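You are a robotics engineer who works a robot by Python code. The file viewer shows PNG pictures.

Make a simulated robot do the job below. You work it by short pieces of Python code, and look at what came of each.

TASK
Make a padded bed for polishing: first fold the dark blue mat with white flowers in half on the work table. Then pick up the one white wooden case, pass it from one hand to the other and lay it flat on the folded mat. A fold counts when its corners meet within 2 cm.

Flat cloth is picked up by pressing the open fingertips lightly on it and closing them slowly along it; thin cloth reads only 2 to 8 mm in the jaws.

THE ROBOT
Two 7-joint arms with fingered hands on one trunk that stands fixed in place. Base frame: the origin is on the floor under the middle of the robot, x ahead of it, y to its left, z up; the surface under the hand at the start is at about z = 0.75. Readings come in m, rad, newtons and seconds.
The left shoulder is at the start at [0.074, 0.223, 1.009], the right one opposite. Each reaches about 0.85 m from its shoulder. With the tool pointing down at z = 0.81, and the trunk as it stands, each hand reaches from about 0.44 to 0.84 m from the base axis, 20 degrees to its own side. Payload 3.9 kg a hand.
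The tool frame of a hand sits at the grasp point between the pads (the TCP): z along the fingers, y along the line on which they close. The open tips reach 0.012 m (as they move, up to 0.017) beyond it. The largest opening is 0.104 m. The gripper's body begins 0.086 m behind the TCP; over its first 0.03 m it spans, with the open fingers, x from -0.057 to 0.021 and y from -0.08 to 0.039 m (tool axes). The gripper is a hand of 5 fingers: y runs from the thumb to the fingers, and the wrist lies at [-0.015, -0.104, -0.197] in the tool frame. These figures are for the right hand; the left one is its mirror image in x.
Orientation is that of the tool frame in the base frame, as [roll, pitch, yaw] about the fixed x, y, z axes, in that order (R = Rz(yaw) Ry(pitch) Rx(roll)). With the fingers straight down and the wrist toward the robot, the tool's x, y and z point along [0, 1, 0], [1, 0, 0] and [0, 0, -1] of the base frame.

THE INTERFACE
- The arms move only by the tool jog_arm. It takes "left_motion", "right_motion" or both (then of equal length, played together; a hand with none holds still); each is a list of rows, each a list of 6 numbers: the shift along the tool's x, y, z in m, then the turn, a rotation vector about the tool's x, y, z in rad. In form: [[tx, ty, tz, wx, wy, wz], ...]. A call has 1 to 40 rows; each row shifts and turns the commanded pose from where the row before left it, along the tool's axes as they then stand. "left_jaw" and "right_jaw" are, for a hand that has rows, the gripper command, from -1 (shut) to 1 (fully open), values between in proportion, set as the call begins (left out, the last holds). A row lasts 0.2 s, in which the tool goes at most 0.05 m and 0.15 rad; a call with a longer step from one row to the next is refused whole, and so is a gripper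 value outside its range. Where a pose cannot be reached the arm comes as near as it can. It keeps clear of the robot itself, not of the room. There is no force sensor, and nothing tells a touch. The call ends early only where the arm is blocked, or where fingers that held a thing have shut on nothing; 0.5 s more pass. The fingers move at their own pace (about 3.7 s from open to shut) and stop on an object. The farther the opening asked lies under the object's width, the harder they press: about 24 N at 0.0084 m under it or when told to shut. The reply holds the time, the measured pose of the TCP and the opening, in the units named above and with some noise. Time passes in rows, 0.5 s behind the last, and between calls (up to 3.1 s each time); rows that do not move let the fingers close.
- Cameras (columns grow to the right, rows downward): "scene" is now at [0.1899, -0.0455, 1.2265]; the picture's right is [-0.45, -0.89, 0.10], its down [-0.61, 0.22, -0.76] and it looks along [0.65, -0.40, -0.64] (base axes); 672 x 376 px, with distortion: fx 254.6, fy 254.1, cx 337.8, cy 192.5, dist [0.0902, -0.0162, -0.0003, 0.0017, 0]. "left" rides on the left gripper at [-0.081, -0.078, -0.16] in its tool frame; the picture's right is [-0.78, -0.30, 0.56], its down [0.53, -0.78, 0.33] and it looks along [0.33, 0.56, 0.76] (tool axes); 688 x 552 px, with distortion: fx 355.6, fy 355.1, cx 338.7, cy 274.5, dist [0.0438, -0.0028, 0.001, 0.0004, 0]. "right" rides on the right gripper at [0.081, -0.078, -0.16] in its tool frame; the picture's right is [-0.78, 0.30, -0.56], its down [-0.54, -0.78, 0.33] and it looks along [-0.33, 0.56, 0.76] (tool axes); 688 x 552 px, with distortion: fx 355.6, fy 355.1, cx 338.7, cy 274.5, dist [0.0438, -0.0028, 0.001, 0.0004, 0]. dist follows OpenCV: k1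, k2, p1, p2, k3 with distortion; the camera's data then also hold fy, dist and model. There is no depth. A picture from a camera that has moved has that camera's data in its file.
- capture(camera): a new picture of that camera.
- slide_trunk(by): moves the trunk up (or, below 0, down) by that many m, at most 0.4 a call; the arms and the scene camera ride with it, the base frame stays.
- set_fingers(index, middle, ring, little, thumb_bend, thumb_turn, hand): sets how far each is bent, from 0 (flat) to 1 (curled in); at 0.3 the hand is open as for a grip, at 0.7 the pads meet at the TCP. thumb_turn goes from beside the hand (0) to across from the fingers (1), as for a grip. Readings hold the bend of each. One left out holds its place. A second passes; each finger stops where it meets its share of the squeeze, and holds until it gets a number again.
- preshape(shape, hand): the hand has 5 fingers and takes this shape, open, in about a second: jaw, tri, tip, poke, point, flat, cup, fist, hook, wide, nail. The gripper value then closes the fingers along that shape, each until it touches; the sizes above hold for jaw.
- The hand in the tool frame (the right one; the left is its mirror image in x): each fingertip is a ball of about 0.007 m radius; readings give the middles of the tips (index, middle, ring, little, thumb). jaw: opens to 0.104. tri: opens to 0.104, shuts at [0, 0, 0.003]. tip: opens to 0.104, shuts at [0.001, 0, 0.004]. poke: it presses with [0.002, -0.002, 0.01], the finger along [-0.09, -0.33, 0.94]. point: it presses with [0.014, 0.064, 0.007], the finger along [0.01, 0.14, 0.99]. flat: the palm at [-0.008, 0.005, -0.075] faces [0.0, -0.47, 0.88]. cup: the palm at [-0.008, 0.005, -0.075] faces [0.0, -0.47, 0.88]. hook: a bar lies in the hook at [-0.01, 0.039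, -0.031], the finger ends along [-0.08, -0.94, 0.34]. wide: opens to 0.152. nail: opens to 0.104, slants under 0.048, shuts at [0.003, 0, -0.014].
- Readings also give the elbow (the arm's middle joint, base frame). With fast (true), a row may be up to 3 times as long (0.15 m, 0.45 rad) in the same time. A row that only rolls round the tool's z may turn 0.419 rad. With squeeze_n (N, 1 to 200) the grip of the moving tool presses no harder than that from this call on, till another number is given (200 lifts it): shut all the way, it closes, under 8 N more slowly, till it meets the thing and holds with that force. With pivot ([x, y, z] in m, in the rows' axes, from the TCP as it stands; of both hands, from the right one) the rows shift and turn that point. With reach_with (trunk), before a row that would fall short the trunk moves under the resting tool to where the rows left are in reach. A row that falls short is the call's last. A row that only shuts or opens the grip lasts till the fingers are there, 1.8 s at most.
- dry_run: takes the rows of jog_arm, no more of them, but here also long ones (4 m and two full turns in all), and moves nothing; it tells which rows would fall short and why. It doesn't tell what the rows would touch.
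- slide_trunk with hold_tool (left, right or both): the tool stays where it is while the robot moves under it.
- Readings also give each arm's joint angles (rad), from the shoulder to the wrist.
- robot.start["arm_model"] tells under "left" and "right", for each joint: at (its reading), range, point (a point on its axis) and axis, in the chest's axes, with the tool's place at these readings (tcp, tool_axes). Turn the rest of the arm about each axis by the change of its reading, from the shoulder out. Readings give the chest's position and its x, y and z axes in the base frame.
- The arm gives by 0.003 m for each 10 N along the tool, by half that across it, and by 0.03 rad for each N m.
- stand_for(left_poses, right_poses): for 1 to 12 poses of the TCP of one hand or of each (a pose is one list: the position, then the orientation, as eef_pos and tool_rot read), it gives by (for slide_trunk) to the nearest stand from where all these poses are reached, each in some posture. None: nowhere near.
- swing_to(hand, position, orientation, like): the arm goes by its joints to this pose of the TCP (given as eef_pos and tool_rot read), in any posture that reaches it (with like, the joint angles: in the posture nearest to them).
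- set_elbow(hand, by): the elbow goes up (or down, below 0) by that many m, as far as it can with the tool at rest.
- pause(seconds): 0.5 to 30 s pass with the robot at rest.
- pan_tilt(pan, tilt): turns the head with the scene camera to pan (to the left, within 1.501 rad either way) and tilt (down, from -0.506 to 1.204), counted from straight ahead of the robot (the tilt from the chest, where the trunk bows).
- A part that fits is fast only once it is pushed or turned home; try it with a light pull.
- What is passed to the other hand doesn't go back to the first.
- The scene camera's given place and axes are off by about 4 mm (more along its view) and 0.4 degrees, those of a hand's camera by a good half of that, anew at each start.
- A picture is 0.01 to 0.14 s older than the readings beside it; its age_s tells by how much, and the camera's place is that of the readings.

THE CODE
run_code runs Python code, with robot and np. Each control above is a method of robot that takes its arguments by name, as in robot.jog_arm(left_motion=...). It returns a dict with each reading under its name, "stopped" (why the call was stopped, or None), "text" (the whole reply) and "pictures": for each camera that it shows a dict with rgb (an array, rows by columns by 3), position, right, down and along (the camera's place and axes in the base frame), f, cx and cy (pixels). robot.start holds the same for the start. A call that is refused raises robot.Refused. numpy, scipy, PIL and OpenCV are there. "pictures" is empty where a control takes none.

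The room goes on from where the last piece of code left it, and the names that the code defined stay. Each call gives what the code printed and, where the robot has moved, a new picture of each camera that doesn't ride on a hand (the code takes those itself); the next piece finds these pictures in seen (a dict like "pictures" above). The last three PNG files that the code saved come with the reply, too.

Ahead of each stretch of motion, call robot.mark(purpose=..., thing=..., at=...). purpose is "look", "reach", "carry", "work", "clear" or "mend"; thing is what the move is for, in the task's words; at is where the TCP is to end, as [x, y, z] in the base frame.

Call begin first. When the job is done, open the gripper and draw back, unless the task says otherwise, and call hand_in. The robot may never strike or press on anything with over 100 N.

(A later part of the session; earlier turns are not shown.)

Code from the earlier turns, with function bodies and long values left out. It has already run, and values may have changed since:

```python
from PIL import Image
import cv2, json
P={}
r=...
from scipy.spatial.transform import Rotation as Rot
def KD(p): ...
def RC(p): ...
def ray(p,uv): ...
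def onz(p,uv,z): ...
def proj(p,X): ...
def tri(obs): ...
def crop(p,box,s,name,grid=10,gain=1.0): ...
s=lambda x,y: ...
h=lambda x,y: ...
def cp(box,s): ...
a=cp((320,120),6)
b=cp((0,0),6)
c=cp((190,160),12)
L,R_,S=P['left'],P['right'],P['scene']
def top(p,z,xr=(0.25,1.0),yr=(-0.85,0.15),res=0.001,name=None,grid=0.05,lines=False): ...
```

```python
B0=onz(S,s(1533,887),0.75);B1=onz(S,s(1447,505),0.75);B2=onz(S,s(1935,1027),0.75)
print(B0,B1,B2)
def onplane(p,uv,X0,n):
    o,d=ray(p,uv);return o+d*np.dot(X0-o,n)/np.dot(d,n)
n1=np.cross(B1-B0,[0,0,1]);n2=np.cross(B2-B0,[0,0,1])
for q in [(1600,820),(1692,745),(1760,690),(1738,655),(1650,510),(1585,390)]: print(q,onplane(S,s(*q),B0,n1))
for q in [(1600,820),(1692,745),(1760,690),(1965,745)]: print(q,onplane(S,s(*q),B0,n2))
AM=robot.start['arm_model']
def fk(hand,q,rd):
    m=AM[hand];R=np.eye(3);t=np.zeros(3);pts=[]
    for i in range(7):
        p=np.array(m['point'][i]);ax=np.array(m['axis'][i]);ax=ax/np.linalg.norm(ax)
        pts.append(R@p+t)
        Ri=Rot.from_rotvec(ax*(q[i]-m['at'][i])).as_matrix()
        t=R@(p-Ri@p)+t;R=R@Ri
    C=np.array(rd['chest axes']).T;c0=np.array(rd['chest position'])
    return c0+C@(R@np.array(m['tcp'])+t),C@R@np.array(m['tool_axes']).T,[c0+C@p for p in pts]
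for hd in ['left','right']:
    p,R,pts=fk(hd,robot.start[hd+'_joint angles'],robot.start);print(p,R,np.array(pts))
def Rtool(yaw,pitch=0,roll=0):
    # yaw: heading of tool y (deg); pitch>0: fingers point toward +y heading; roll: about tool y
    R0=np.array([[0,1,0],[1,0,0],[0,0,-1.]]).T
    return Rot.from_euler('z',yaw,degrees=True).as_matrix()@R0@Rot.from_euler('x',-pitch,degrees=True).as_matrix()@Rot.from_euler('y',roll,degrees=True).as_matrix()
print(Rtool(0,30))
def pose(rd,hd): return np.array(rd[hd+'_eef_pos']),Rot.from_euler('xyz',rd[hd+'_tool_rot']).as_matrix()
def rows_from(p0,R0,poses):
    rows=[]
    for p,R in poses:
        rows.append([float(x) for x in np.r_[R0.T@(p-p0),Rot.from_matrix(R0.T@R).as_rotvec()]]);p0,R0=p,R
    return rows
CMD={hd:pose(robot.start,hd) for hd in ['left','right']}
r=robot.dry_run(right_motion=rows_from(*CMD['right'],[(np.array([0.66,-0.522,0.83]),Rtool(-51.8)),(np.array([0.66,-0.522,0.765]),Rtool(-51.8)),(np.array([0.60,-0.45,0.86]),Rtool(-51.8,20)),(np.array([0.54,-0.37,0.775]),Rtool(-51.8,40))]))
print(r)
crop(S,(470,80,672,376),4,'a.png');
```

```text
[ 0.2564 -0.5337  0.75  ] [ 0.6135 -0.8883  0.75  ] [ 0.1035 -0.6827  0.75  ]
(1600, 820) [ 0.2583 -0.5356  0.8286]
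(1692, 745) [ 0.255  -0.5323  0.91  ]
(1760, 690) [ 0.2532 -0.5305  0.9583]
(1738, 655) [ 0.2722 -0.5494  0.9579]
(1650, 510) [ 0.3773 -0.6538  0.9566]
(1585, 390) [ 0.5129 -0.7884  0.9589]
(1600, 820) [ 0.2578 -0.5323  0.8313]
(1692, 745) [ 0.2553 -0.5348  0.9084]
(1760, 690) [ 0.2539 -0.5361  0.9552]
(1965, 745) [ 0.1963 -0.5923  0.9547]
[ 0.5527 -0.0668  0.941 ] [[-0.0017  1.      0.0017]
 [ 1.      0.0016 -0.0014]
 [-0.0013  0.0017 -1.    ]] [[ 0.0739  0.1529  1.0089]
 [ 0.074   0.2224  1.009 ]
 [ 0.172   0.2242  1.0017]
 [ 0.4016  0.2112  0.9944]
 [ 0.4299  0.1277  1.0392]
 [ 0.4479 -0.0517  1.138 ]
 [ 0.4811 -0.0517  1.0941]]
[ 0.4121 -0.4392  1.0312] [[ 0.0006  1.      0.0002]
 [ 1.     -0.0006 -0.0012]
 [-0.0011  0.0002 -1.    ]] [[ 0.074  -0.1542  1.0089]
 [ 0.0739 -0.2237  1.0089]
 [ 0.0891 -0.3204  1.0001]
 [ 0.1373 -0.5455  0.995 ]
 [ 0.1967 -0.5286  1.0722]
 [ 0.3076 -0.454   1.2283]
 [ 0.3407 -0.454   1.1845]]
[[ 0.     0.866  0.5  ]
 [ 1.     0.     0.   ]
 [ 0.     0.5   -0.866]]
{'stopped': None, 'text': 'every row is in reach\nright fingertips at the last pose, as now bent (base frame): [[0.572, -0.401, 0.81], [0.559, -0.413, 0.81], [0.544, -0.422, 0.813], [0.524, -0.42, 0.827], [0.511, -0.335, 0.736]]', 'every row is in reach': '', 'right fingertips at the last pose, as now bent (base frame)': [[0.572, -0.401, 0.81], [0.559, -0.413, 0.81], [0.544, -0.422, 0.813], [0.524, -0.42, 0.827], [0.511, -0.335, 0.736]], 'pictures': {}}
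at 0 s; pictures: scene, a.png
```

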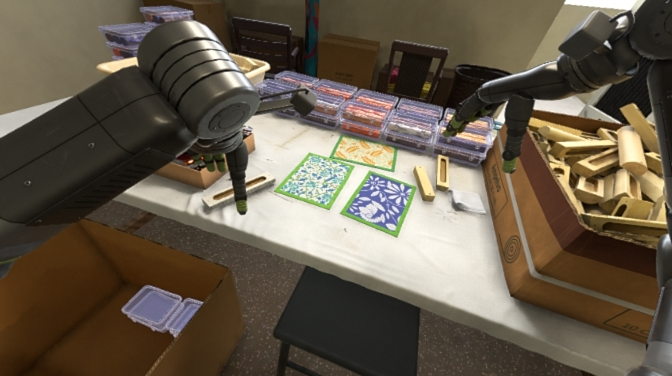

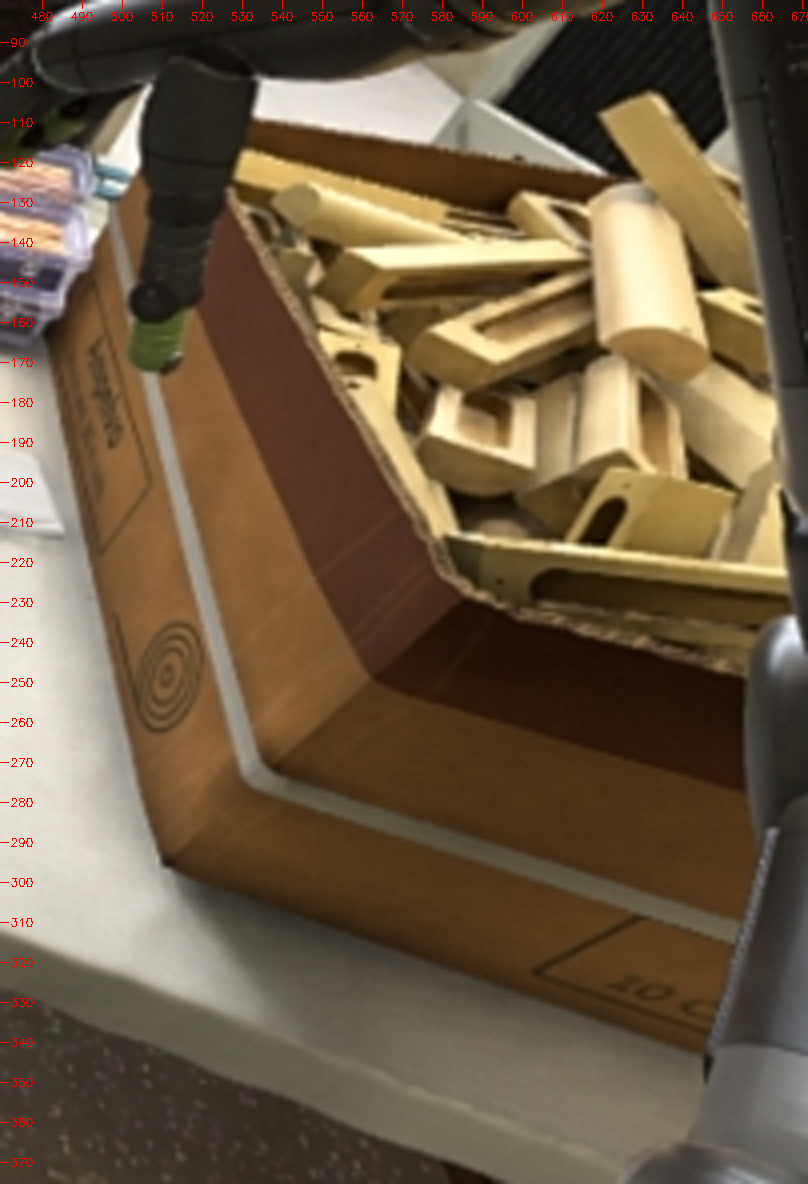

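```python
from scipy.spatial.transform import Slerp
def fkJ(hand,q,rd):
    m=AM[hand];R=np.eye(3);t=np.zeros(3);pts=[];axs=[]
    for i in range(7):
        p=np.array(m['point'][i]);ax=np.array(m['axis'][i]);ax=ax/np.linalg.norm(ax)
        pts.append(R@p+t);axs.append(R@ax)
        Ri=cv2.Rodrigues(ax*(q[i]-m['at'][i]))[0]
        t=R@(p-Ri@p)+t;R=R@Ri
    C=np.array(rd['chest axes']).T;c0=np.array(rd['chest position'])
    tcp=c0+C@(R@np.array(m['tcp'])+t);pts=[c0+C@p for p in pts];axs=[C@a for a in axs]
    J=np.array([np.r_[np.cross(a,tcp-p),a] for a,p in zip(axs,pts)]).T
    return tcp,C@R@np.array(m['tool_axes']).T,np.array(pts),J
def ik(hand,q,p,R,rd,n=30):
    q=np.array(q,float);rg=np.array(AM[hand]['range'])
    for _ in range(n):
        t,Rt,pts,J=fkJ(hand,q,rd)
        e=np.r_[p-t,0.3*Rot.from_matrix(R@Rt.T).as_rotvec()];J=J.copy();J[3:]*=0.3
        if np.linalg.norm(e)<1e-4:break
        dq=J.T@np.linalg.solve(J@J.T+1e-4*np.eye(6),e)
        lock=((q+dq<rg[:,0]+.02)&(dq<0))|((q+dq>rg[:,1]-.02)&(dq>0))
        if lock.any():
            J[:,lock]=0;dq=J.T@np.linalg.solve(J@J.T+1e-4*np.eye(6),e)
        q=np.clip(q+dq*min(1,0.2/max(1e-9,abs(dq).max())),rg[:,0]+.02,rg[:,1]-.02)
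    return q,np.linalg.norm(e),pts
e1=(B1-B0)/np.linalg.norm(B1-B0);e2=(B2-B0)/np.linalg.norm(B2-B0)
def dbox(X):
    d=X-B0;return np.linalg.norm([max(0,-d@e1),max(0,-d@e2),max(0,X[2]-0.96)])
def armclear(pts):
    return min(dbox(pts[i]+(pts[i+1]-pts[i])*f) for i in range(1,6) for f in np.linspace(0,1,8))
def lin(p0,R0,p1,R1,n):
    sl=Slerp([0,1],Rot.from_matrix([R0,R1]));return [(p0+(np.array(p1)-p0)*f,sl(f).as_matrix()) for f in np.linspace(0,1,n+1)[1:]]
def sim(hand,poses,rd,q=None,every=1):
    q=np.array(rd[hand+'_joint angles']) if q is None else q
    for i,(p,R) in enumerate(poses):
        q,e,pts=ik(hand,q,p,R,rd)
        if every and (i%every==0 or i==len(poses)-1): print(p.round(3),q.round(2),'e%.3f'%e,'elb',pts[3].round(3),'wr',pts[5].round(3),'clr %.3f'%armclear(pts))
    return q
RD=robot.start
W=[CMD['right'],(np.array([0.66,-0.522,0.83]),Rtool(-51.8)),(np.array([0.66,-0.522,0.765]),Rtool(-51.8)),(np.array([0.60,-0.45,0.86]),Rtool(-51.8,20)),(np.array([0.54,-0.37,0.775]),Rtool(-51.8,40))]
ps=[]
for i,n in enumerate([12,2,4,4]): ps+=lin(*W[i],*W[i+1],n)
q=sim('right',ps,RD)
def selfmotion(hand,q,p,R,rd,n=12,step=0.15):
    for sg in [1,-1]:
        qq=q.copy();prev=None
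        for i in range(n):
            J=fkJ(hand,qq,rd)[3];nv=np.linalg.svd(J)[2][-1]
            if prev is None: nv=nv*sg*np.sign(nv[0])
            elif nv@prev<0: nv=-nv
            prev=nv;q2,e,pts=ik(hand,qq+nv*step,p,R,rd)
            rg=np.array(AM[hand]['range'])
            if e>1e-3 or (q2<rg[:,0]+.03).any() or (q2>rg[:,1]-.03).any():break
            qq=q2;print(sg,qq.round(2),'elb',pts[3].round(3),'clr %.3f'%armclear(pts))
print('start');selfmotion('right',np.array(RD['right_joint angles']),*CMD['right'],RD)
```

```text
[ 0.435 -0.448  1.014] [ 1.24  1.37 -0.2   1.9  -1.74  1.82 -2.72] e0.000 elb [ 0.144 -0.544  0.988] wr [ 0.33  -0.456  1.211] clr 0.078
[ 0.456 -0.455  0.997] [ 1.23  1.34 -0.24  1.88 -1.83  1.79 -2.68] e0.000 elb [ 0.153 -0.541  0.981] wr [ 0.35  -0.455  1.194] clr 0.070
[ 0.476 -0.462  0.98 ] [ 1.22  1.3  -0.29  1.85 -1.92  1.77 -2.63] e0.000 elb [ 0.163 -0.538  0.974] wr [ 0.371 -0.453  1.178] clr 0.061
[ 0.497 -0.468  0.964] [ 1.22  1.25 -0.33  1.81 -2.02  1.75 -2.59] e0.000 elb [ 0.175 -0.533  0.966] wr [ 0.392 -0.452  1.161] clr 0.051
[ 0.517 -0.475  0.947] [ 1.22  1.21 -0.38  1.77 -2.11  1.74 -2.54] e0.000 elb [ 0.188 -0.527  0.957] wr [ 0.414 -0.451  1.144] clr 0.040
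[ 0.537 -0.482  0.93 ] [ 1.23  1.16 -0.42  1.71 -2.2   1.72 -2.5 ] e0.000 elb [ 0.202 -0.52   0.95 ] wr [ 0.437 -0.45   1.127] clr 0.030
[ 0.558 -0.488  0.914] [ 1.25  1.1  -0.46  1.64 -2.29  1.7  -2.46] e0.000 elb [ 0.216 -0.512  0.942] wr [ 0.46  -0.449  1.111] clr 0.026
[ 0.578 -0.495  0.897] [ 1.26  1.05 -0.5   1.57 -2.37  1.68 -2.42] e0.000 elb [ 0.231 -0.503  0.936] wr [ 0.484 -0.449  1.094] clr 0.032
[ 0.599 -0.502  0.88 ] [ 1.28  0.99 -0.54  1.48 -2.45  1.66 -2.39] e0.000 elb [ 0.246 -0.492  0.931] wr [ 0.508 -0.448  1.077] clr 0.042
[ 0.619 -0.509  0.863] [ 1.3   0.93 -0.57  1.37 -2.53  1.63 -2.35] e0.000 elb [ 0.263 -0.479  0.927] wr [ 0.533 -0.448  1.061] clr 0.054
[ 0.64  -0.515  0.847] [ 1.34  0.86 -0.61  1.25 -2.6   1.59 -2.31] e0.000 elb [ 0.28  -0.465  0.925] wr [ 0.558 -0.449  1.044] clr 0.072
[ 0.66  -0.522  0.83 ] [ 1.37  0.79 -0.64  1.1  -2.67  1.55 -2.28] e0.000 elb [ 0.298 -0.449  0.926] wr [ 0.584 -0.449  1.027] clr 0.094
[ 0.66  -0.522  0.798] [ 1.31  0.79 -0.64  1.1  -2.67  1.49 -2.24] e0.000 elb [ 0.292 -0.449  0.911] wr [ 0.584 -0.449  0.995] clr 0.092
[ 0.66  -0.522  0.765] [ 1.25  0.79 -0.64  1.09 -2.68  1.43 -2.22] e0.000 elb [ 0.287 -0.447  0.899] wr [ 0.584 -0.449  0.962] clr 0.091
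[ 0.645 -0.504  0.789] [ 1.2   0.85 -0.64  1.32 -2.72  1.51 -2.11] e0.000 elb [ 0.27  -0.461  0.894] wr [ 0.558 -0.418  0.976] clr 0.073
[ 0.63  -0.486  0.812] [ 1.16  0.89 -0.65  1.5  -2.78  1.59 -2.03] e0.000 elb [ 0.258 -0.47   0.894] wr [ 0.533 -0.388  0.989] clr 0.063
[ 0.615 -0.468  0.836] [ 1.15  0.92 -0.66  1.66 -2.83  1.67 -1.97] e0.000 elb [ 0.25  -0.476  0.896] wr [ 0.509 -0.358  1.   ] clr 0.057
[ 0.6  -0.45  0.86] [ 1.23  0.98 -0.8   1.79 -2.83  1.74 -1.86] e0.000 elb [ 0.245 -0.488  0.917] wr [ 0.486 -0.329  1.01 ] clr 0.047
[ 0.585 -0.43   0.839] [ 1.38  1.06 -1.16  1.91 -2.84  1.73 -1.61] e0.000 elb [ 0.238 -0.501  0.945] wr [ 0.463 -0.299  0.973] clr 0.038
[ 0.57  -0.41   0.818] [ 1.66  1.06 -1.64  1.99 -2.84  1.76 -1.33] e0.000 elb [ 0.249 -0.5    0.983] wr [ 0.441 -0.271  0.936] clr 0.041
[ 0.555 -0.39   0.796] [ 1.87  0.96 -2.04  2.04 -2.83  1.83 -1.06] e0.000 elb [ 0.275 -0.483  1.014] wr [ 0.42  -0.243  0.898] clr 0.076
[ 0.54  -0.37   0.775] [ 1.9   0.83 -2.24  2.06 -2.84  1.93 -0.85] e0.000 elb [ 0.306 -0.455  1.021] wr [ 0.4   -0.217  0.859] clr 0.111
start
1 [ 1.34  1.43 -0.26  1.91 -1.62  1.8  -2.76] elb [ 0.127 -0.548  1.004] clr 0.093
1 [ 1.42  1.46 -0.37  1.91 -1.6   1.77 -2.76] elb [ 0.12  -0.549  1.011] clr 0.100
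1 [ 1.51  1.48 -0.48  1.91 -1.58  1.74 -2.76] elb [ 0.115 -0.549  1.015] clr 0.105
1 [ 1.61  1.5  -0.59  1.91 -1.57  1.73 -2.76] elb [ 0.112 -0.55   1.019] clr 0.109
1 [ 1.71  1.51 -0.7   1.91 -1.56  1.72 -2.76] elb [ 0.109 -0.55   1.021] clr 0.111
1 [ 1.82  1.51 -0.81  1.91 -1.56  1.71 -2.76] elb [ 0.107 -0.55   1.023] clr 0.114
1 [ 1.92  1.52 -0.92  1.91 -1.55  1.7  -2.76] elb [ 0.106 -0.55   1.025] clr 0.115
1 [ 2.02  1.52 -1.03  1.91 -1.55  1.69 -2.76] elb [ 0.104 -0.55   1.026] clr 0.117
1 [ 2.13  1.52 -1.14  1.91 -1.54  1.69 -2.76] elb [ 0.103 -0.55   1.028] clr 0.118
1 [ 2.23  1.53 -1.25  1.91 -1.54  1.68 -2.76] elb [ 0.102 -0.55   1.029] clr 0.120
1 [ 2.33  1.53 -1.35  1.91 -1.54  1.67 -2.76] elb [ 0.101 -0.55   1.03 ] clr 0.121
1 [ 2.44  1.53 -1.46  1.91 -1.53  1.67 -2.76] elb [ 0.1   -0.55   1.031] clr 0.122
-1 [ 1.24  1.32 -0.08  1.91 -1.7   1.92 -2.77] elb [ 0.154 -0.541  0.982] clr 0.071
at 0 s; pictures: none, as the robot has not moved
```

```python
q0,e,pts=ik('right',[2.13,1.52,-1.14,1.91,-1.54,1.69,-2.76],*CMD['right'],RD)
q=sim('right',ps,RD,q=q0)
print('end');selfmotion('right',q,*W[-1],RD,n=6,step=0.25)
qg=sim('right',ps[:14],RD,q=q0,every=0)
print('grasp');selfmotion('right',qg,*W[2],RD,n=6,step=0.25)
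```

```text
[ 0.435 -0.448  1.014] [ 2.09  1.51 -1.18  1.9  -1.62  1.63 -2.7 ] e0.000 elb [ 0.108 -0.55   1.027] wr [ 0.33  -0.456  1.211] clr 0.115
[ 0.456 -0.455  0.997] [ 2.05  1.49 -1.21  1.88 -1.69  1.59 -2.64] e0.000 elb [ 0.116 -0.549  1.027] wr [ 0.35  -0.455  1.194] clr 0.111
[ 0.476 -0.462  0.98 ] [ 2.02  1.46 -1.25  1.85 -1.76  1.55 -2.57] e0.000 elb [ 0.126 -0.547  1.027] wr [ 0.371 -0.453  1.178] clr 0.106
[ 0.497 -0.468  0.964] [ 1.98  1.43 -1.28  1.81 -1.83  1.51 -2.5 ] e0.000 elb [ 0.137 -0.545  1.027] wr [ 0.392 -0.452  1.161] clr 0.101
[ 0.517 -0.475  0.947] [ 1.95  1.39 -1.31  1.77 -1.9   1.48 -2.43] e0.000 elb [ 0.151 -0.542  1.026] wr [ 0.414 -0.451  1.144] clr 0.094
[ 0.537 -0.482  0.93 ] [ 1.92  1.34 -1.34  1.71 -1.96  1.46 -2.36] e0.000 elb [ 0.166 -0.538  1.025] wr [ 0.437 -0.45   1.128] clr 0.087
[ 0.558 -0.488  0.914] [ 1.89  1.29 -1.37  1.64 -2.01  1.44 -2.29] e0.000 elb [ 0.182 -0.533  1.023] wr [ 0.46  -0.449  1.111] clr 0.080
[ 0.578 -0.495  0.897] [ 1.86  1.23 -1.39  1.57 -2.06  1.42 -2.23] e0.000 elb [ 0.2   -0.526  1.021] wr [ 0.484 -0.449  1.094] clr 0.073
[ 0.599 -0.502  0.88 ] [ 1.84  1.17 -1.41  1.48 -2.11  1.4  -2.17] e0.000 elb [ 0.219 -0.518  1.018] wr [ 0.508 -0.448  1.077] clr 0.067
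[ 0.619 -0.509  0.863] [ 1.81  1.1  -1.43  1.37 -2.14  1.38 -2.11] e0.000 elb [ 0.239 -0.507  1.014] wr [ 0.533 -0.448  1.061] clr 0.063
[ 0.64  -0.515  0.847] [ 1.79  1.03 -1.44  1.25 -2.17  1.36 -2.07] e0.000 elb [ 0.26  -0.494  1.01 ] wr [ 0.558 -0.449  1.044] clr 0.064
[ 0.66  -0.522  0.83 ] [ 1.77  0.94 -1.46  1.1  -2.2   1.34 -2.03] e0.000 elb [ 0.283 -0.477  1.005] wr [ 0.584 -0.449  1.027] clr 0.077
[ 0.66  -0.522  0.798] [ 1.71  0.94 -1.47  1.1  -2.21  1.28 -1.99] e0.000 elb [ 0.282 -0.477  0.993] wr [ 0.584 -0.449  0.995] clr 0.070
[ 0.66  -0.522  0.765] [ 1.66  0.94 -1.48  1.09 -2.23  1.22 -1.96] e0.000 elb [ 0.282 -0.476  0.981] wr [ 0.584 -0.449  0.962] clr 0.067
[ 0.645 -0.504  0.789] [ 1.69  1.01 -1.5   1.32 -2.33  1.3  -1.82] e0.000 elb [ 0.264 -0.49   0.989] wr [ 0.558 -0.418  0.976] clr 0.052
[ 0.63  -0.486  0.812] [ 1.71  1.06 -1.51  1.5  -2.42  1.4  -1.71] e0.000 elb [ 0.252 -0.499  0.995] wr [ 0.533 -0.388  0.989] clr 0.049
[ 0.615 -0.468  0.836] [ 1.74  1.09 -1.52  1.66 -2.5   1.5  -1.63] e0.000 elb [ 0.244 -0.504  1.   ] wr [ 0.509 -0.358  1.   ] clr 0.051
[ 0.6  -0.45  0.86] [ 1.77  1.1  -1.53  1.79 -2.58  1.6  -1.57] e0.000 elb [ 0.24  -0.507  1.005] wr [ 0.486 -0.329  1.01 ] clr 0.055
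[ 0.585 -0.43   0.839] [ 1.71  1.09 -1.58  1.91 -2.71  1.67 -1.44] e0.000 elb [ 0.242 -0.505  0.995] wr [ 0.463 -0.299  0.973] clr 0.047
[ 0.57  -0.41   0.818] [ 1.66  1.06 -1.64  1.99 -2.84  1.76 -1.33] e0.000 elb [ 0.249 -0.5    0.983] wr [ 0.441 -0.271  0.936] clr 0.041
[ 0.555 -0.39   0.796] [ 1.86  0.97 -2.04  2.04 -2.83  1.83 -1.06] e0.000 elb [ 0.275 -0.483  1.013] wr [ 0.42  -0.243  0.898] clr 0.076
[ 0.54  -0.37   0.775] [ 1.9   0.83 -2.23  2.06 -2.84  1.93 -0.85] e0.000 elb [ 0.306 -0.455  1.02 ] wr [ 0.4   -0.217  0.859] clr 0.110
end
1 [ 2.01  0.76 -2.38  2.06 -2.74  1.9  -0.74] elb [ 0.318 -0.44   1.046] clr 0.141
1 [ 2.1   0.68 -2.52  2.06 -2.65  1.84 -0.63] elb [ 0.329 -0.42   1.073] clr 0.176
grasp
1 [ 1.76  0.94 -1.68  1.09 -2.13  1.17 -1.92] elb [ 0.284 -0.476  1.   ] clr 0.075
1 [ 1.87  0.92 -1.87  1.09 -2.04  1.11 -1.88] elb [ 0.287 -0.473  1.018] clr 0.089
1 [ 1.97  0.9  -2.06  1.09 -1.95  1.04 -1.85] elb [ 0.29  -0.469  1.036] clr 0.106
1 [ 2.06  0.86 -2.25  1.09 -1.85  0.97 -1.82] elb [ 0.295 -0.462  1.055] clr 0.125
1 [ 2.14  0.81 -2.44  1.09 -1.73  0.89 -1.8 ] elb [ 0.301 -0.452  1.073] clr 0.146
-1 [ 1.55  0.92 -1.29  1.09 -2.32  1.27 -2.01] elb [ 0.282 -0.474  0.963] clr 0.065
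-1 [ 1.45  0.9  -1.09  1.09 -2.41  1.32 -2.06] elb [ 0.282 -0.469  0.944] clr 0.069
-1 [ 1.36  0.86 -0.9   1.09 -2.52  1.37 -2.12] elb [ 0.283 -0.462  0.925] clr 0.076
-1 [ 1.28  0.81 -0.72  1.09 -2.63  1.41 -2.19] elb [ 0.286 -0.453  0.906] clr 0.086
-1 [ 1.22  0.75 -0.54  1.09 -2.75  1.45 -2.26] elb [ 0.29  -0.44   0.888] clr 0.099
at 0 s; pictures: none, as the robot has not moved
```

```python
qs=np.array(RD['right_joint angles'])
for tgt in [[0.62,-0.48,0.90],[0.60,-0.45,0.93],[0.66,-0.522,0.84]]:
    q1,e,pts=ik('right',[2.4,0.9,-2.3,1.5,-1.9,1.2,-1.9],np.array(tgt),Rtool(-51.8),RD)
    print(tgt,q1,e)
    for f in np.linspace(0,1,9):
        t,R,pts,J=fkJ('right',qs+(q1-qs)*f,RD);print('  ',t.round(3),pts[3].round(3),'%.3f'%armclear(pts))
q0,e,pts=ik('right',[2.8,1.53,-1.83,1.91,-1.53,1.65,-2.76],*CMD['right'],RD);print(q0,pts[3])
q=sim('right',ps,RD,q=q0,every=2)
```

```text
[0.62, -0.48, 0.9] [ 2.422   0.9325 -2.2772  1.3784 -1.8129  1.2707 -1.8114] 3.765640564894072e-05
   [ 0.412 -0.439  1.031] [ 0.137 -0.545  0.995] 0.084
   [ 0.451 -0.42   1.006] [ 0.16  -0.54   0.994] 0.073
   [ 0.487 -0.4    0.98 ] [ 0.182 -0.534  0.999] 0.066
   [ 0.519 -0.383  0.955] [ 0.203 -0.526  1.008] 0.065
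   [ 0.547 -0.373  0.931] [ 0.221 -0.517  1.023] 0.073
   [ 0.572 -0.375  0.909] [ 0.236 -0.507  1.042] 0.089
   [ 0.593 -0.393  0.894] [ 0.246 -0.498  1.065] 0.112
   [ 0.61  -0.428  0.89 ] [ 0.251 -0.488  1.091] 0.139
   [ 0.62 -0.48  0.9 ] [ 0.25  -0.478  1.12 ] 0.169
[0.6, -0.45, 0.93] [ 2.51    0.9383 -2.2645  1.4945 -1.8022  1.3742 -1.7544] 4.2507656458569976e-05
   [ 0.412 -0.439  1.031] [ 0.137 -0.545  0.995] 0.084
   [ 0.447 -0.418  1.009] [ 0.16  -0.54   0.995] 0.073
   [ 0.479 -0.395  0.988] [ 0.182 -0.534  1.001] 0.067
   [ 0.508 -0.375  0.968] [ 0.202 -0.526  1.013] 0.069
   [ 0.534 -0.363  0.949] [ 0.219 -0.517  1.03 ] 0.079
   [ 0.556 -0.361  0.933] [ 0.232 -0.508  1.051] 0.098
   [ 0.576 -0.374  0.922] [ 0.241 -0.498  1.076] 0.123
   [ 0.591 -0.403  0.92 ] [ 0.243 -0.489  1.104] 0.152
   [ 0.6  -0.45  0.93] [ 0.238 -0.479  1.134] 0.183
[0.66, -0.522, 0.84] [ 2.2142  0.8601 -2.2702  1.1012 -1.7707  1.0803 -1.9178] 8.632794550919842e-05
   [ 0.412 -0.439  1.031] [ 0.137 -0.545  0.995] 0.084
   [ 0.459 -0.422  0.998] [ 0.162 -0.539  0.991] 0.070
   [ 0.502 -0.403  0.962] [ 0.186 -0.532  0.991] 0.059
   [ 0.54  -0.389  0.924] [ 0.21  -0.522  0.997] 0.054
   [ 0.573 -0.383  0.887] [ 0.232 -0.511  1.007] 0.058
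   [ 0.601 -0.391  0.854] [ 0.251 -0.5    1.022] 0.071
   [ 0.625 -0.417  0.831] [ 0.267 -0.487  1.041] 0.094
   [ 0.645 -0.461  0.824] [ 0.278 -0.475  1.063] 0.121
   [ 0.66  -0.522  0.84 ] [ 0.285 -0.462  1.088] 0.150
[ 2.7969  1.5265 -1.833   1.9062 -1.5237  1.653  -2.7596] [ 0.0966 -0.5502  1.0344]
[ 0.435 -0.448  1.014] [ 2.75  1.51 -1.87  1.9  -1.59  1.59 -2.7 ] e0.000 elb [ 0.101 -0.55   1.037] wr [ 0.33  -0.456  1.211] clr 0.125
[ 0.476 -0.462  0.98 ] [ 2.67  1.46 -1.95  1.85 -1.71  1.47 -2.56] e0.000 elb [ 0.115 -0.547  1.046] wr [ 0.371 -0.453  1.178] clr 0.125
[ 0.517 -0.475  0.947] [ 2.57  1.38 -2.02  1.77 -1.81  1.36 -2.39] e0.000 elb [ 0.138 -0.542  1.059] wr [ 0.414 -0.451  1.144] clr 0.125
[ 0.558 -0.488  0.914] [ 2.46  1.26 -2.08  1.64 -1.87  1.27 -2.22] e0.000 elb [ 0.171 -0.531  1.072] wr [ 0.46  -0.449  1.111] clr 0.124
[ 0.599 -0.502  0.88 ] [ 2.34  1.13 -2.12  1.48 -1.9   1.2  -2.07] e0.000 elb [ 0.212 -0.513  1.08 ] wr [ 0.508 -0.448  1.077] clr 0.124
[ 0.64  -0.515  0.847] [ 2.21  0.98 -2.14  1.25 -1.88  1.14 -1.95] e0.000 elb [ 0.259 -0.486  1.078] wr [ 0.558 -0.449  1.044] clr 0.127
[ 0.66  -0.522  0.798] [ 2.08  0.89 -2.15  1.1  -1.88  1.06 -1.87] e0.000 elb [ 0.288 -0.468  1.059] wr [ 0.584 -0.449  0.995] clr 0.123
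[ 0.645 -0.504  0.789] [ 2.12  0.94 -2.21  1.32 -2.06  1.08 -1.65] e0.000 elb [ 0.274 -0.478  1.062] wr [ 0.558 -0.418  0.976] clr 0.118
[ 0.615 -0.468  0.836] [ 2.26  1.   -2.25  1.66 -2.29  1.29 -1.41] e0.000 elb [ 0.25  -0.491  1.083] wr [ 0.509 -0.358  1.   ] clr 0.129
[ 0.585 -0.43   0.839] [ 2.27  0.98 -2.3   1.91 -2.49  1.5  -1.17] e0.000 elb [ 0.254 -0.488  1.085] wr [ 0.463 -0.299  0.973] clr 0.132
[ 0.555 -0.39   0.796] [ 2.11  0.85 -2.36  2.04 -2.68  1.75 -0.87] e0.000 elb [ 0.293 -0.462  1.065] wr [ 0.42  -0.243  0.898] clr 0.132
[ 0.54  -0.37   0.775] [ 2.01  0.76 -2.38  2.06 -2.74  1.9  -0.74] e0.000 elb [ 0.318 -0.44   1.046] wr [ 0.4   -0.217  0.859] clr 0.141
at 0 s; pictures: none, as the robot has not moved
```

```python
robot.mark(purpose='reach',thing='dark blue mat with white flowers',at=[0.659,-0.523,0.768])
RD=robot.set_elbow(hand='right',by=0.04)
print(RD['text'])
q=sim('right',ps,RD,every=3)
```

```text
time: 2.6
left_eef_pos: [0.5535, -0.0694, 0.9389]
left_tool_rot: [-3.137, -0.001, 1.571]
left_width: 0.1036
left_shape: jaw
left_bend: [0.3, 0.3, 0.3, 0.3, 0.3, 0.97]
left_fingertips: [[-0.0056, 0.0577, 0.0026], [0.0106, 0.0596, 0.0039], [0.0283, 0.06, -0.0002], [0.0425, 0.0564, -0.0189], [-0.0007, -0.0591, 0.0026]]
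left_joint angles: [1.717, 0.021, -1.068, 1.534, 0.78, -1.902, 1.182]
left_elbow: [0.4, 0.2109, 0.9961]
right_eef_pos: [0.4148, -0.4417, 1.0303]
right_tool_rot: [-3.138, -0.003, 1.57]
right_width: 0.1037
right_shape: jaw
right_bend: [0.3, 0.3, 0.3, 0.3, 0.3, 0.97]
right_fingertips: [[0.006, 0.0587, 0.0028], [-0.0108, 0.0597, 0.0035], [-0.0275, 0.0585, 0.0001], [-0.0433, 0.0564, -0.0191], [-0.0003, -0.059, 0.0026]]
right_joint angles: [1.799, 1.518, -0.805, 1.922, -1.557, 1.703, -2.751]
right_elbow: [0.1053, -0.548, 1.0261]
trunk travel left (down, up): [-0.141, 0.25]
chest position: [0.0363, -0.0025, 1.0201]
chest axes: [[0.975, 0.0005, -0.2223], [0.0, 1.0, 0.0024], [0.2223, -0.0023, 0.975]]
head pan, tilt: [-0.482, 0.499]
[ 0.435 -0.448  1.014] [ 1.76  1.5  -0.84  1.9  -1.64  1.65 -2.7 ] e0.000 elb [ 0.111 -0.549  1.024] wr [ 0.33  -0.456  1.211] clr 0.113
[ 0.497 -0.468  0.964] [ 1.67  1.41 -0.94  1.81 -1.87  1.56 -2.51] e0.000 elb [ 0.143 -0.544  1.015] wr [ 0.392 -0.452  1.161] clr 0.091
[ 0.558 -0.488  0.914] [ 1.61  1.26 -1.02  1.64 -2.09  1.51 -2.33] e0.000 elb [ 0.19  -0.53   1.001] wr [ 0.46  -0.449  1.111] clr 0.061
[ 0.619 -0.509  0.863] [ 1.58  1.07 -1.09  1.37 -2.27  1.47 -2.18] e0.000 elb [ 0.244 -0.502  0.984] wr [ 0.533 -0.448  1.061] clr 0.042
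[ 0.66  -0.522  0.798] [ 1.52  0.91 -1.13  1.1  -2.38  1.36 -2.08] e0.000 elb [ 0.283 -0.471  0.963] wr [ 0.584 -0.449  0.995] clr 0.068
[ 0.63  -0.486  0.812] [ 1.47  1.03 -1.17  1.5  -2.54  1.47 -1.81] e0.000 elb [ 0.251 -0.494  0.96 ] wr [ 0.533 -0.388  0.989] clr 0.040
[ 0.585 -0.43   0.839] [ 1.43  1.07 -1.24  1.9  -2.81  1.72 -1.57] e0.000 elb [ 0.238 -0.502  0.957] wr [ 0.463 -0.299  0.973] clr 0.037
[ 0.54  -0.37   0.775] [ 1.9   0.83 -2.25  2.05 -2.84  1.93 -0.84] e0.000 elb [ 0.307 -0.453  1.024] wr [ 0.4   -0.217  0.859] clr 0.114
at 3 s; pictures: scene
```

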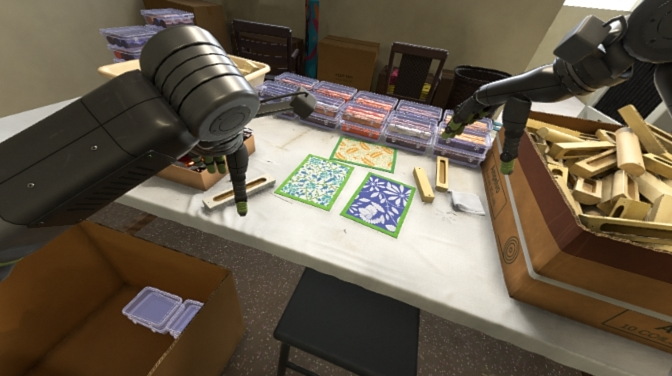

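```python
def rpy(R): return [float(x) for x in Rot.from_matrix(R).as_euler('xyz')]
def show(rd,hs=('right',)):
    print('t',rd['time'],'stopped',rd['stopped'],'chest',rd['chest position'])
    for hd in hs:
        p,R=pose(rd,hd)
        print(hd,p,'err',(p-CMD[hd][0]).round(4),'rerr',Rot.from_matrix(CMD[hd][1].T@R).as_rotvec().round(3),'w',rd[hd+'_width'],'bend',rd[hd+'_bend'])
        print('  q',rd[hd+'_joint angles'],'elb',rd[hd+'_elbow'],'clr %.3f'%armclear(fkJ(hd,rd[hd+'_joint angles'],rd)[2]))
        print('  tips',rd[hd+'_fingertips'])
qs=np.array(RD['right_joint angles'])
tgt=np.array([0.635,-0.492,0.88])
q1,e,pts=ik('right',[2.35,0.9,-2.25,1.3,-1.85,1.2,-1.9],tgt,Rtool(-51.8),RD);print(q1,e)
cl=[]
for f in np.linspace(0,1,9):
    t,R,pts,J=fkJ('right',qs+(q1-qs)*f,RD);cl.append(armclear(pts));print('  ',t.round(3),pts[3].round(3),'%.3f'%armclear(pts))
if min(cl)>0.085:
    RD=robot.swing_to(hand='right',position=tgt.tolist(),orientation=rpy(Rtool(-51.8)),like=q1.tolist())
    CMD['right']=(tgt,Rtool(-51.8));show(RD);print(RD['text'][:200])
    R1=robot.capture(camera='right')['pictures']['right'];crop(R1,(0,0,688,552),2,'a.png',grid=50)
```

```text
[ 2.3285  0.9147 -2.2491  1.2911 -1.8233  1.2134 -1.8387] 2.652548909538578e-06
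   [ 0.412 -0.439  1.031] [ 0.105 -0.55   1.026] 0.117
   [ 0.451 -0.428  1.007] [ 0.131 -0.546  1.027] 0.105
   [ 0.487 -0.418  0.981] [ 0.156 -0.54   1.031] 0.098
   [ 0.52  -0.411  0.954] [ 0.179 -0.533  1.038] 0.096
   [ 0.55  -0.41   0.928] [ 0.201 -0.523  1.048] 0.100
   [ 0.576 -0.416  0.904] [ 0.22  -0.513  1.06 ] 0.108
   [ 0.598 -0.432  0.886] [ 0.237 -0.501  1.075] 0.121
   [ 0.618 -0.457  0.877] [ 0.251 -0.487  1.091] 0.139
   [ 0.635 -0.492  0.88 ] [ 0.262 -0.473  1.109] 0.161
t 5.7 stopped None chest [0.0367, -0.0011, 1.0211]
right [ 0.6371 -0.4909  0.8792] err [ 0.0021  0.0011 -0.0008] rerr [-0.002  0.    -0.   ] w 0.1037 bend [0.3, 0.3, 0.3, 0.3, 0.3, 0.97]
  q [2.295, 0.932, -2.183, 1.302, -1.862, 1.244, -1.84] elb [0.2621, -0.4757, 1.1042] clr 0.155
  tips [[0.006, 0.0587, 0.0028], [-0.0108, 0.0597, 0.0035], [-0.0275, 0.0585, 0.0001], [-0.0433, 0.0564, -0.0191], [-0.0003, -0.059, 0.0026]]
time: 5.7
left_eef_pos: [0.5536, -0.0693, 0.9391]
left_tool_rot: [-3.137, -0.001, 1.571]
left_width: 0.1036
left_shape: jaw
left_bend: [0.3, 0.3, 0.3, 0.3, 0.3, 0.97]
left_fingertips: [[-0.0056, 0.057
at 6 s; pictures: scene, a.png
```

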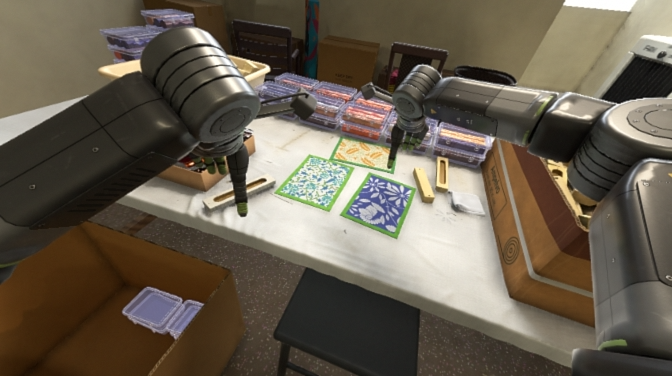

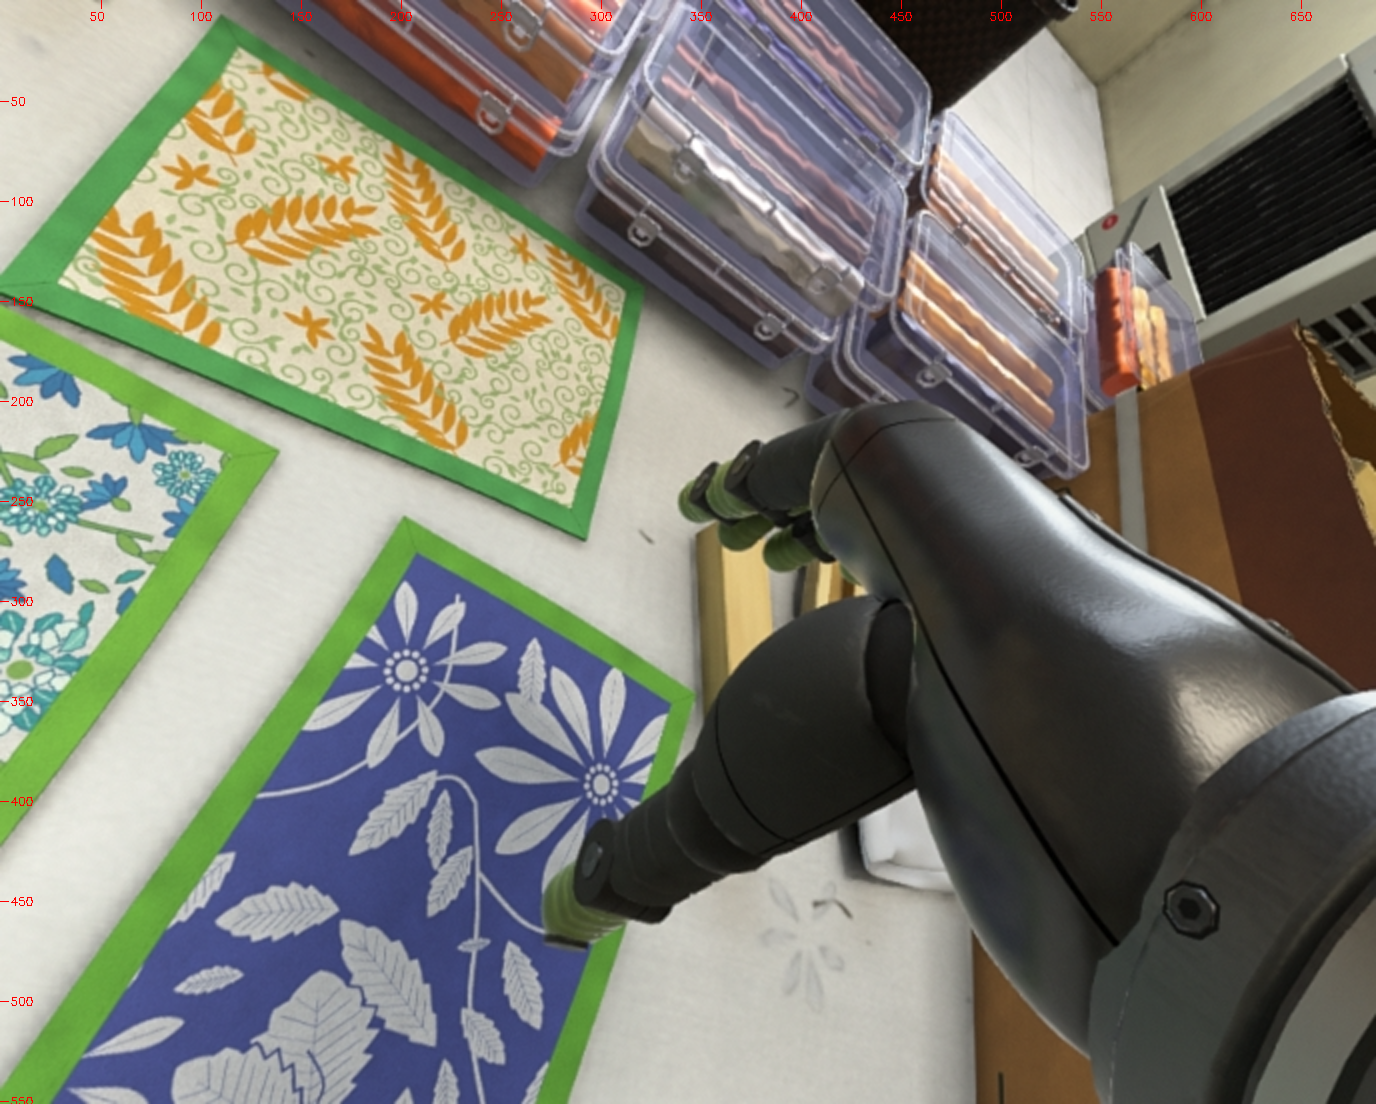

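```python
for n,a_,b_ in [('fl1',h(604,470),h(406,670)),('fl2',h(627,586),h(601,785)),('FL',h(653,434),h(404,516)),('FR',h(699,616),h(695,696)),('FLin',h(644,446),h(417,553)),('m2FR',h(635,381),h(279,451))]:
    print(n,tri([(R_,a_),(R1,b_)]))
def patch(p,c,z,r=0.02,res=0.0005):
    g=np.arange(-r,r,res);X,Y=np.meshgrid(c[0]+g,c[1]+g,indexing='ij')
    uv=proj(p,np.stack([X,Y,np.full_like(X,z)],-1).reshape(-1,3)).astype(np.float32)
    return cv2.remap(cv2.cvtColor(p['rgb'],cv2.COLOR_RGB2GRAY),uv[:,0].reshape(X.shape),uv[:,1].reshape(X.shape),cv2.INTER_CUBIC).astype(np.float32)
def match(pa,pb,c,z,r=0.02,res=0.0005):
    A=patch(pa,c,z,r,res);B=patch(pb,c,z,r,res)
    w=np.eye(2,3,dtype=np.float32)
    cc,w=cv2.findTransformECC(A,B,w,cv2.MOTION_TRANSLATION,(3,100,1e-6),None,5)
    X=np.array([c[0],c[1],z]);X2=X+np.array([w[1,2],w[0,2],0])*res
    return tri([(pa,proj(pa,X)[0]),(pb,proj(pb,X2)[0])]),round(cc,3)
for c_ in [(0.675,-0.47),(0.61,-0.525),(0.66,-0.51),(0.6,-0.46),(0.58,-0.40)]:
    print(match(R_,R1,c_,0.754), match(S,R1,c_,0.754))
```

```text
fl1 (array([ 0.6769, -0.4699,  0.7509]), [0.0016, 0.0016])
fl2 (array([ 0.5992, -0.5249,  0.7513]), [0.0017, 0.0017])
FL (array([ 0.7363, -0.4929,  0.7534]), [0.0013, 0.0013])
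FR (array([ 0.6114, -0.5899,  0.7522]), [0.0015, 0.0015])
FLin (array([ 0.7194, -0.4907,  0.7539]), [0.002, 0.002])
m2FR (array([ 0.7745, -0.4594,  0.7515]), [0.0013, 0.0013])
((array([ 0.6779, -0.4724,  0.751 ]), [0.0016, 0.0016]), 0.929) ((array([ 0.6799, -0.475 ,  0.7491]), [0.0005, 0.0005]), 0.773)
((array([ 0.6127, -0.5279,  0.7509]), [0.0017, 0.0017]), 0.937) ((array([ 0.6151, -0.532 ,  0.7483]), [0.001, 0.001]), 0.838)
((array([ 0.6631, -0.5128,  0.7509]), [0.0017, 0.0017]), 0.961) ((array([ 0.6655, -0.5165,  0.7484]), [0.0008, 0.0008]), 0.89)
((array([ 0.6026, -0.4625,  0.7503]), [0.0016, 0.0016]), 0.976) ((array([ 0.6044, -0.4655,  0.7488]), [0.0008, 0.0008]), 0.888)
((array([ 0.5827, -0.4026,  0.7494]), [0.0022, 0.0022]), 0.501) ((array([ 0.5858, -0.4067,  0.7465]), [0.0012, 0.0012]), 0.542)
at 6 s; pictures: none, as the robot has not moved
```

```python
from scipy.interpolate import PchipInterpolator, CubicSpline
from scipy.spatial.transform import RotationSpline
def ease(n):
    t=np.linspace(0,1,n+1)[1:];return 0.25*t+0.75*(3*t*t-2*t**3)
def curve(hd,wps,n,start=None):
    W=[start or CMD[hd]]+[(np.array(p,float),R) for p,R in wps]
    d=[max(1e-4,np.linalg.norm(W[i+1][0]-W[i][0]),0.2*Rot.from_matrix(W[i][1].T@W[i+1][1]).magnitude()) for i in range(len(W)-1)]
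    T=np.r_[0,np.cumsum(d)]/sum(d)
    fp=PchipInterpolator(T,np.array([w[0] for w in W]))
    rv=np.array([Rot.from_matrix(W[0][1].T@w[1]).as_rotvec() for w in W]);fr=PchipInterpolator(T,rv)
    return [(fp(f),W[0][1]@Rot.from_rotvec(fr(f)).as_matrix()) for f in ease(n)]
jawv=lambda w:float(np.clip(2*w/0.104-1,-1,1))
def play(left=None,right=None,**kw):
    global RD
    a={};hs=[]
    for hd,ps in (('left',left),('right',right)):
        if ps is not None: a[hd+'_motion']=rows_from(*CMD[hd],ps);hs.append(hd)
    RD=robot.jog_arm(**a,**kw)
    for hd,ps in (('left',left),('right',right)):
        if ps is not None: CMD[hd]=ps[-1]
    show(RD,hs)
    t=RD['text'];
    if not t.startswith('time'): print(t[:t.find('time:')])
    print(t[t.find('head pan'):]);return RD
def cap(c): return robot.capture(camera=c)['pictures'][c]
YAW=-52.0
U=np.array([np.cos(np.radians(YAW)),np.sin(np.radians(YAW)),0]);V=np.array([-U[1],U[0],0]);Z=np.array([0,0,1.])
FM=np.array([0.6745,-0.542,0]);NM=np.array([0.530,-0.358,0])
CMD['right']=(pose(RD,'right')[0],CMD['right'][1])
G=FM-0.032*U+0.004*V
robot.mark(purpose='reach',thing='dark blue mat with white flowers',at=(G+0.767*Z).tolist())
play(right=curve('right',[(G+0.81*Z-0.003*U,Rtool(YAW)),(G+0.777*Z,Rtool(YAW))],11),right_jaw=jawv(0.042))
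print(RD['pictures'].keys())
R2=cap('right');crop(R2,(0,0,688,552),2,'a.png',grid=50);
```

```text
t 9.0 stopped None chest [0.0369, -0.0013, 1.0197]
right [ 0.6553 -0.5153  0.7789] err [-0.0027 -0.001   0.0019] rerr [-0.002  0.    -0.004] w 0.0421 bend [0.54, 0.54, 0.54, 0.54, 0.53, 1.0]
  q [2.04, 0.909, -2.133, 1.161, -1.932, 1.059, -1.808] elb [0.282, -0.4706, 1.0526] clr 0.116
  tips [[0.0059, 0.0281, 0.0043], [-0.0109, 0.0278, 0.0039], [-0.0271, 0.0288, -0.0006], [-0.0427, 0.0306, -0.0121], [0.0005, -0.0287, 0.0027]]
head pan, tilt: [-0.482, 0.499]
dict_keys([])
at 9 s; pictures: scene, a.png
```

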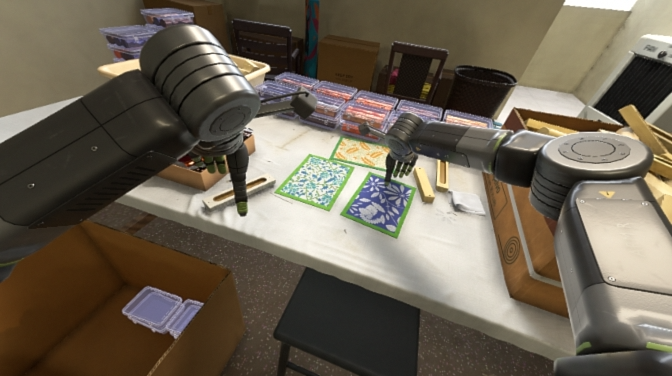

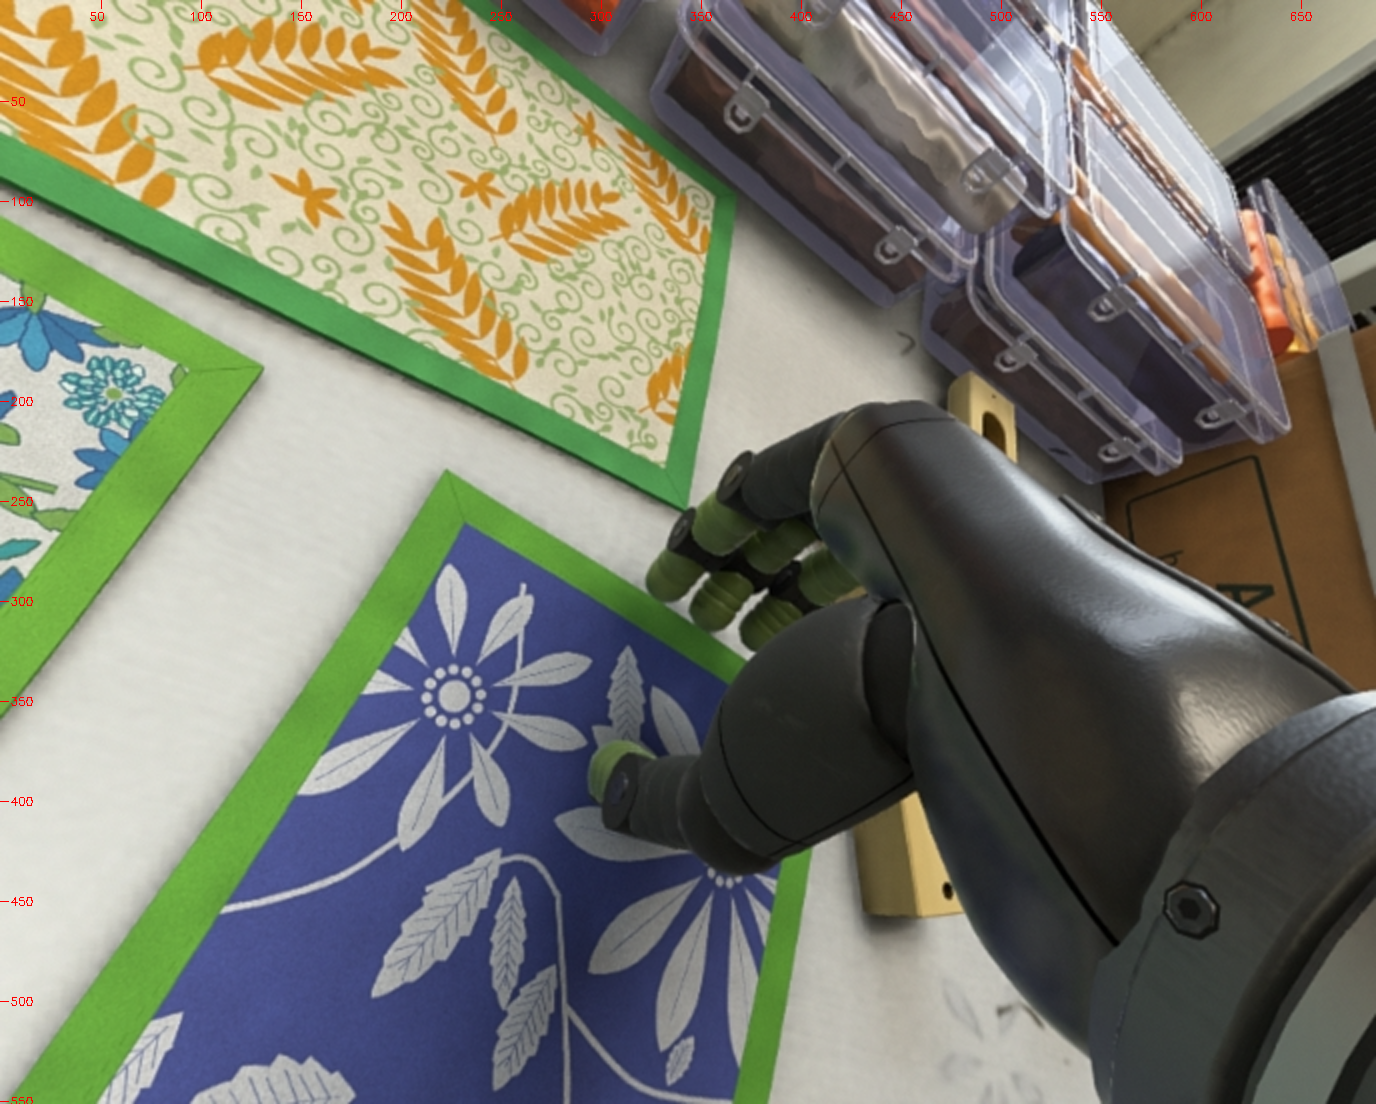

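```python
CMD['right']=(CMD['right'][0]-np.array([0.0021,0.0011,-0.0008]),CMD['right'][1])
for c_ in [(0.675,-0.47),(0.69,-0.49),(0.6,-0.46),(0.63,-0.45),(0.59,-0.49)]:
    print(match(R1,R2,c_,0.751), match(R_,R2,c_,0.751))
print(tri([(R1,h(404,516)),(R2,h(447,469))]))
for z in (0.75,0.753):
    print(z,[onz(R2,h(*q),z) for q in [(447,469),(746,660),(0,1092),(810,853),(770,1100)]])
    print([( (onz(R2,h(*q),z)-FM)@U,(onz(R2,h(*q),z)-FM)@V) for q in [(447,469),(746,660),(0,1092),(810,853),(770,1100)]])
def tipsW(rd,hd):
    p,R=pose(rd,hd);return p+np.array(rd[hd+'_fingertips'])@R.T
T=tipsW(RD,'right');print(T,(T-FM)@U,(T-FM)@V,proj(R2,T)*2)
```

```text
((array([ 0.674 , -0.4662,  0.7632]), [0.0, 0.0]), 0.989) ((array([ 0.6746, -0.4714,  0.7525]), [0.0017, 0.0017]), 0.889)
((array([ 0.6884, -0.4861,  0.7608]), [0.0003, 0.0003]), 0.986) ((array([ 0.6891, -0.491 ,  0.7532]), [0.0016, 0.0016]), 0.923)
((array([ 0.6002, -0.4599,  0.752 ]), [0.0001, 0.0001]), 0.858) ((array([ 0.6007, -0.4619,  0.7506]), [0.0018, 0.0018]), 0.88)
((array([ 0.6302, -0.4494,  0.7539]), [0.0001, 0.0001]), 0.984) ((array([ 0.6305, -0.4518,  0.7509]), [0.0018, 0.0018]), 0.951)
((array([ 0.5907, -0.4888,  0.7544]), [0.0, 0.0]), 0.799) ((array([ 0.5906, -0.4917,  0.7512]), [0.0017, 0.0017]), 0.925)
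(array([ 0.7354, -0.4938,  0.7555]), [0.0007, 0.0007])
0.75 [array([ 0.7368, -0.4968,  0.75  ]), array([ 0.6458, -0.5692,  0.75  ]), array([ 0.6478, -0.3795,  0.75  ]), array([ 0.5818, -0.5581,  0.75  ]), array([ 0.5408, -0.5081,  0.75  ])]
[(np.float64(0.002731804283985079), np.float64(0.0768758097684024)), (np.float64(0.003759939083496783), np.float64(-0.03941523380776388)), (np.float64(-0.14449910522137002), np.float64(0.07906602814158854)), (np.float64(-0.04438913363579913), np.float64(-0.08299527039233474)), (np.float64(-0.10898592256667841), np.float64(-0.08446043528960188))]
0.753 [array([ 0.7357, -0.4953,  0.753 ]), array([ 0.6462, -0.5666,  0.753 ]), array([ 0.6482, -0.3799,  0.753 ]), array([ 0.5832, -0.5556,  0.753 ]), array([ 0.5429, -0.5064,  0.753 ])]
[(np.float64(0.0009077202050187674), np.float64(0.07695591371476976)), (np.float64(0.0019193343596535157), np.float64(-0.037466500344907526)), (np.float64(-0.1439574007169616), np.float64(0.07911093843439647)), (np.float64(-0.04545605213490817), np.float64(-0.08034626853229732)), (np.float64(-0.10901486373963509), np.float64(-0.08178789034069553))]
[[ 0.6773 -0.5337  0.7746]
 [ 0.6639 -0.5439  0.775 ]
 [ 0.6518 -0.5547  0.7795]
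 [ 0.6407 -0.5657  0.791 ]
 [ 0.6379 -0.4924  0.7762]] [-0.0048 -0.005  -0.004  -0.0021 -0.0616] [ 0.0073 -0.0095 -0.0257 -0.0413  0.0017] [[672.5571 588.7965]
 [716.8003 618.1935]
 [767.3148 638.5429]
 [832.5143 650.222 ]
 [624.4992 784.727 ]]
at 9 s; pictures: none, as the robot has not moved
```

```python
G=FM-0.031*U+0.002*V
RG=Rtool(YAW,1.5)
robot.mark(purpose='reach',thing='dark blue mat with white flowers',at=(G+0.7605*Z).tolist())
play(right=curve('right',[(G+0.7595*Z,RG)],5))
R3=cap('right');crop(R3,(170,190,470,470),4,'a.png',grid=50);print(tipsW(RD,'right'))
```

```text
t 10.3 stopped None chest [0.0349, -0.0011, 1.0203]
right [ 0.6572 -0.5164  0.7637] err [ 0.0002 -0.0001  0.0042] rerr [ 0.003  0.005 -0.005] w 0.0422 bend [0.54, 0.54, 0.54, 0.54, 0.53, 1.0]
  q [2.005, 0.904, -2.142, 1.162, -1.972, 1.023, -1.763] elb [0.2867, -0.4696, 1.0481] clr 0.112
  tips [[0.0059, 0.0281, 0.0043], [-0.0109, 0.0278, 0.0039], [-0.0271, 0.0288, -0.0006], [-0.0427, 0.0306, -0.0121], [0.0005, -0.0287, 0.0027]]
head pan, tilt: [-0.482, 0.499]
[[ 0.6793 -0.5349  0.7601]
 [ 0.6659 -0.545   0.7604]
 [ 0.6537 -0.5558  0.7648]
 [ 0.6424 -0.5667  0.7763]
 [ 0.6399 -0.4936  0.7603]]
at 10 s; pictures: scene, a.png
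```

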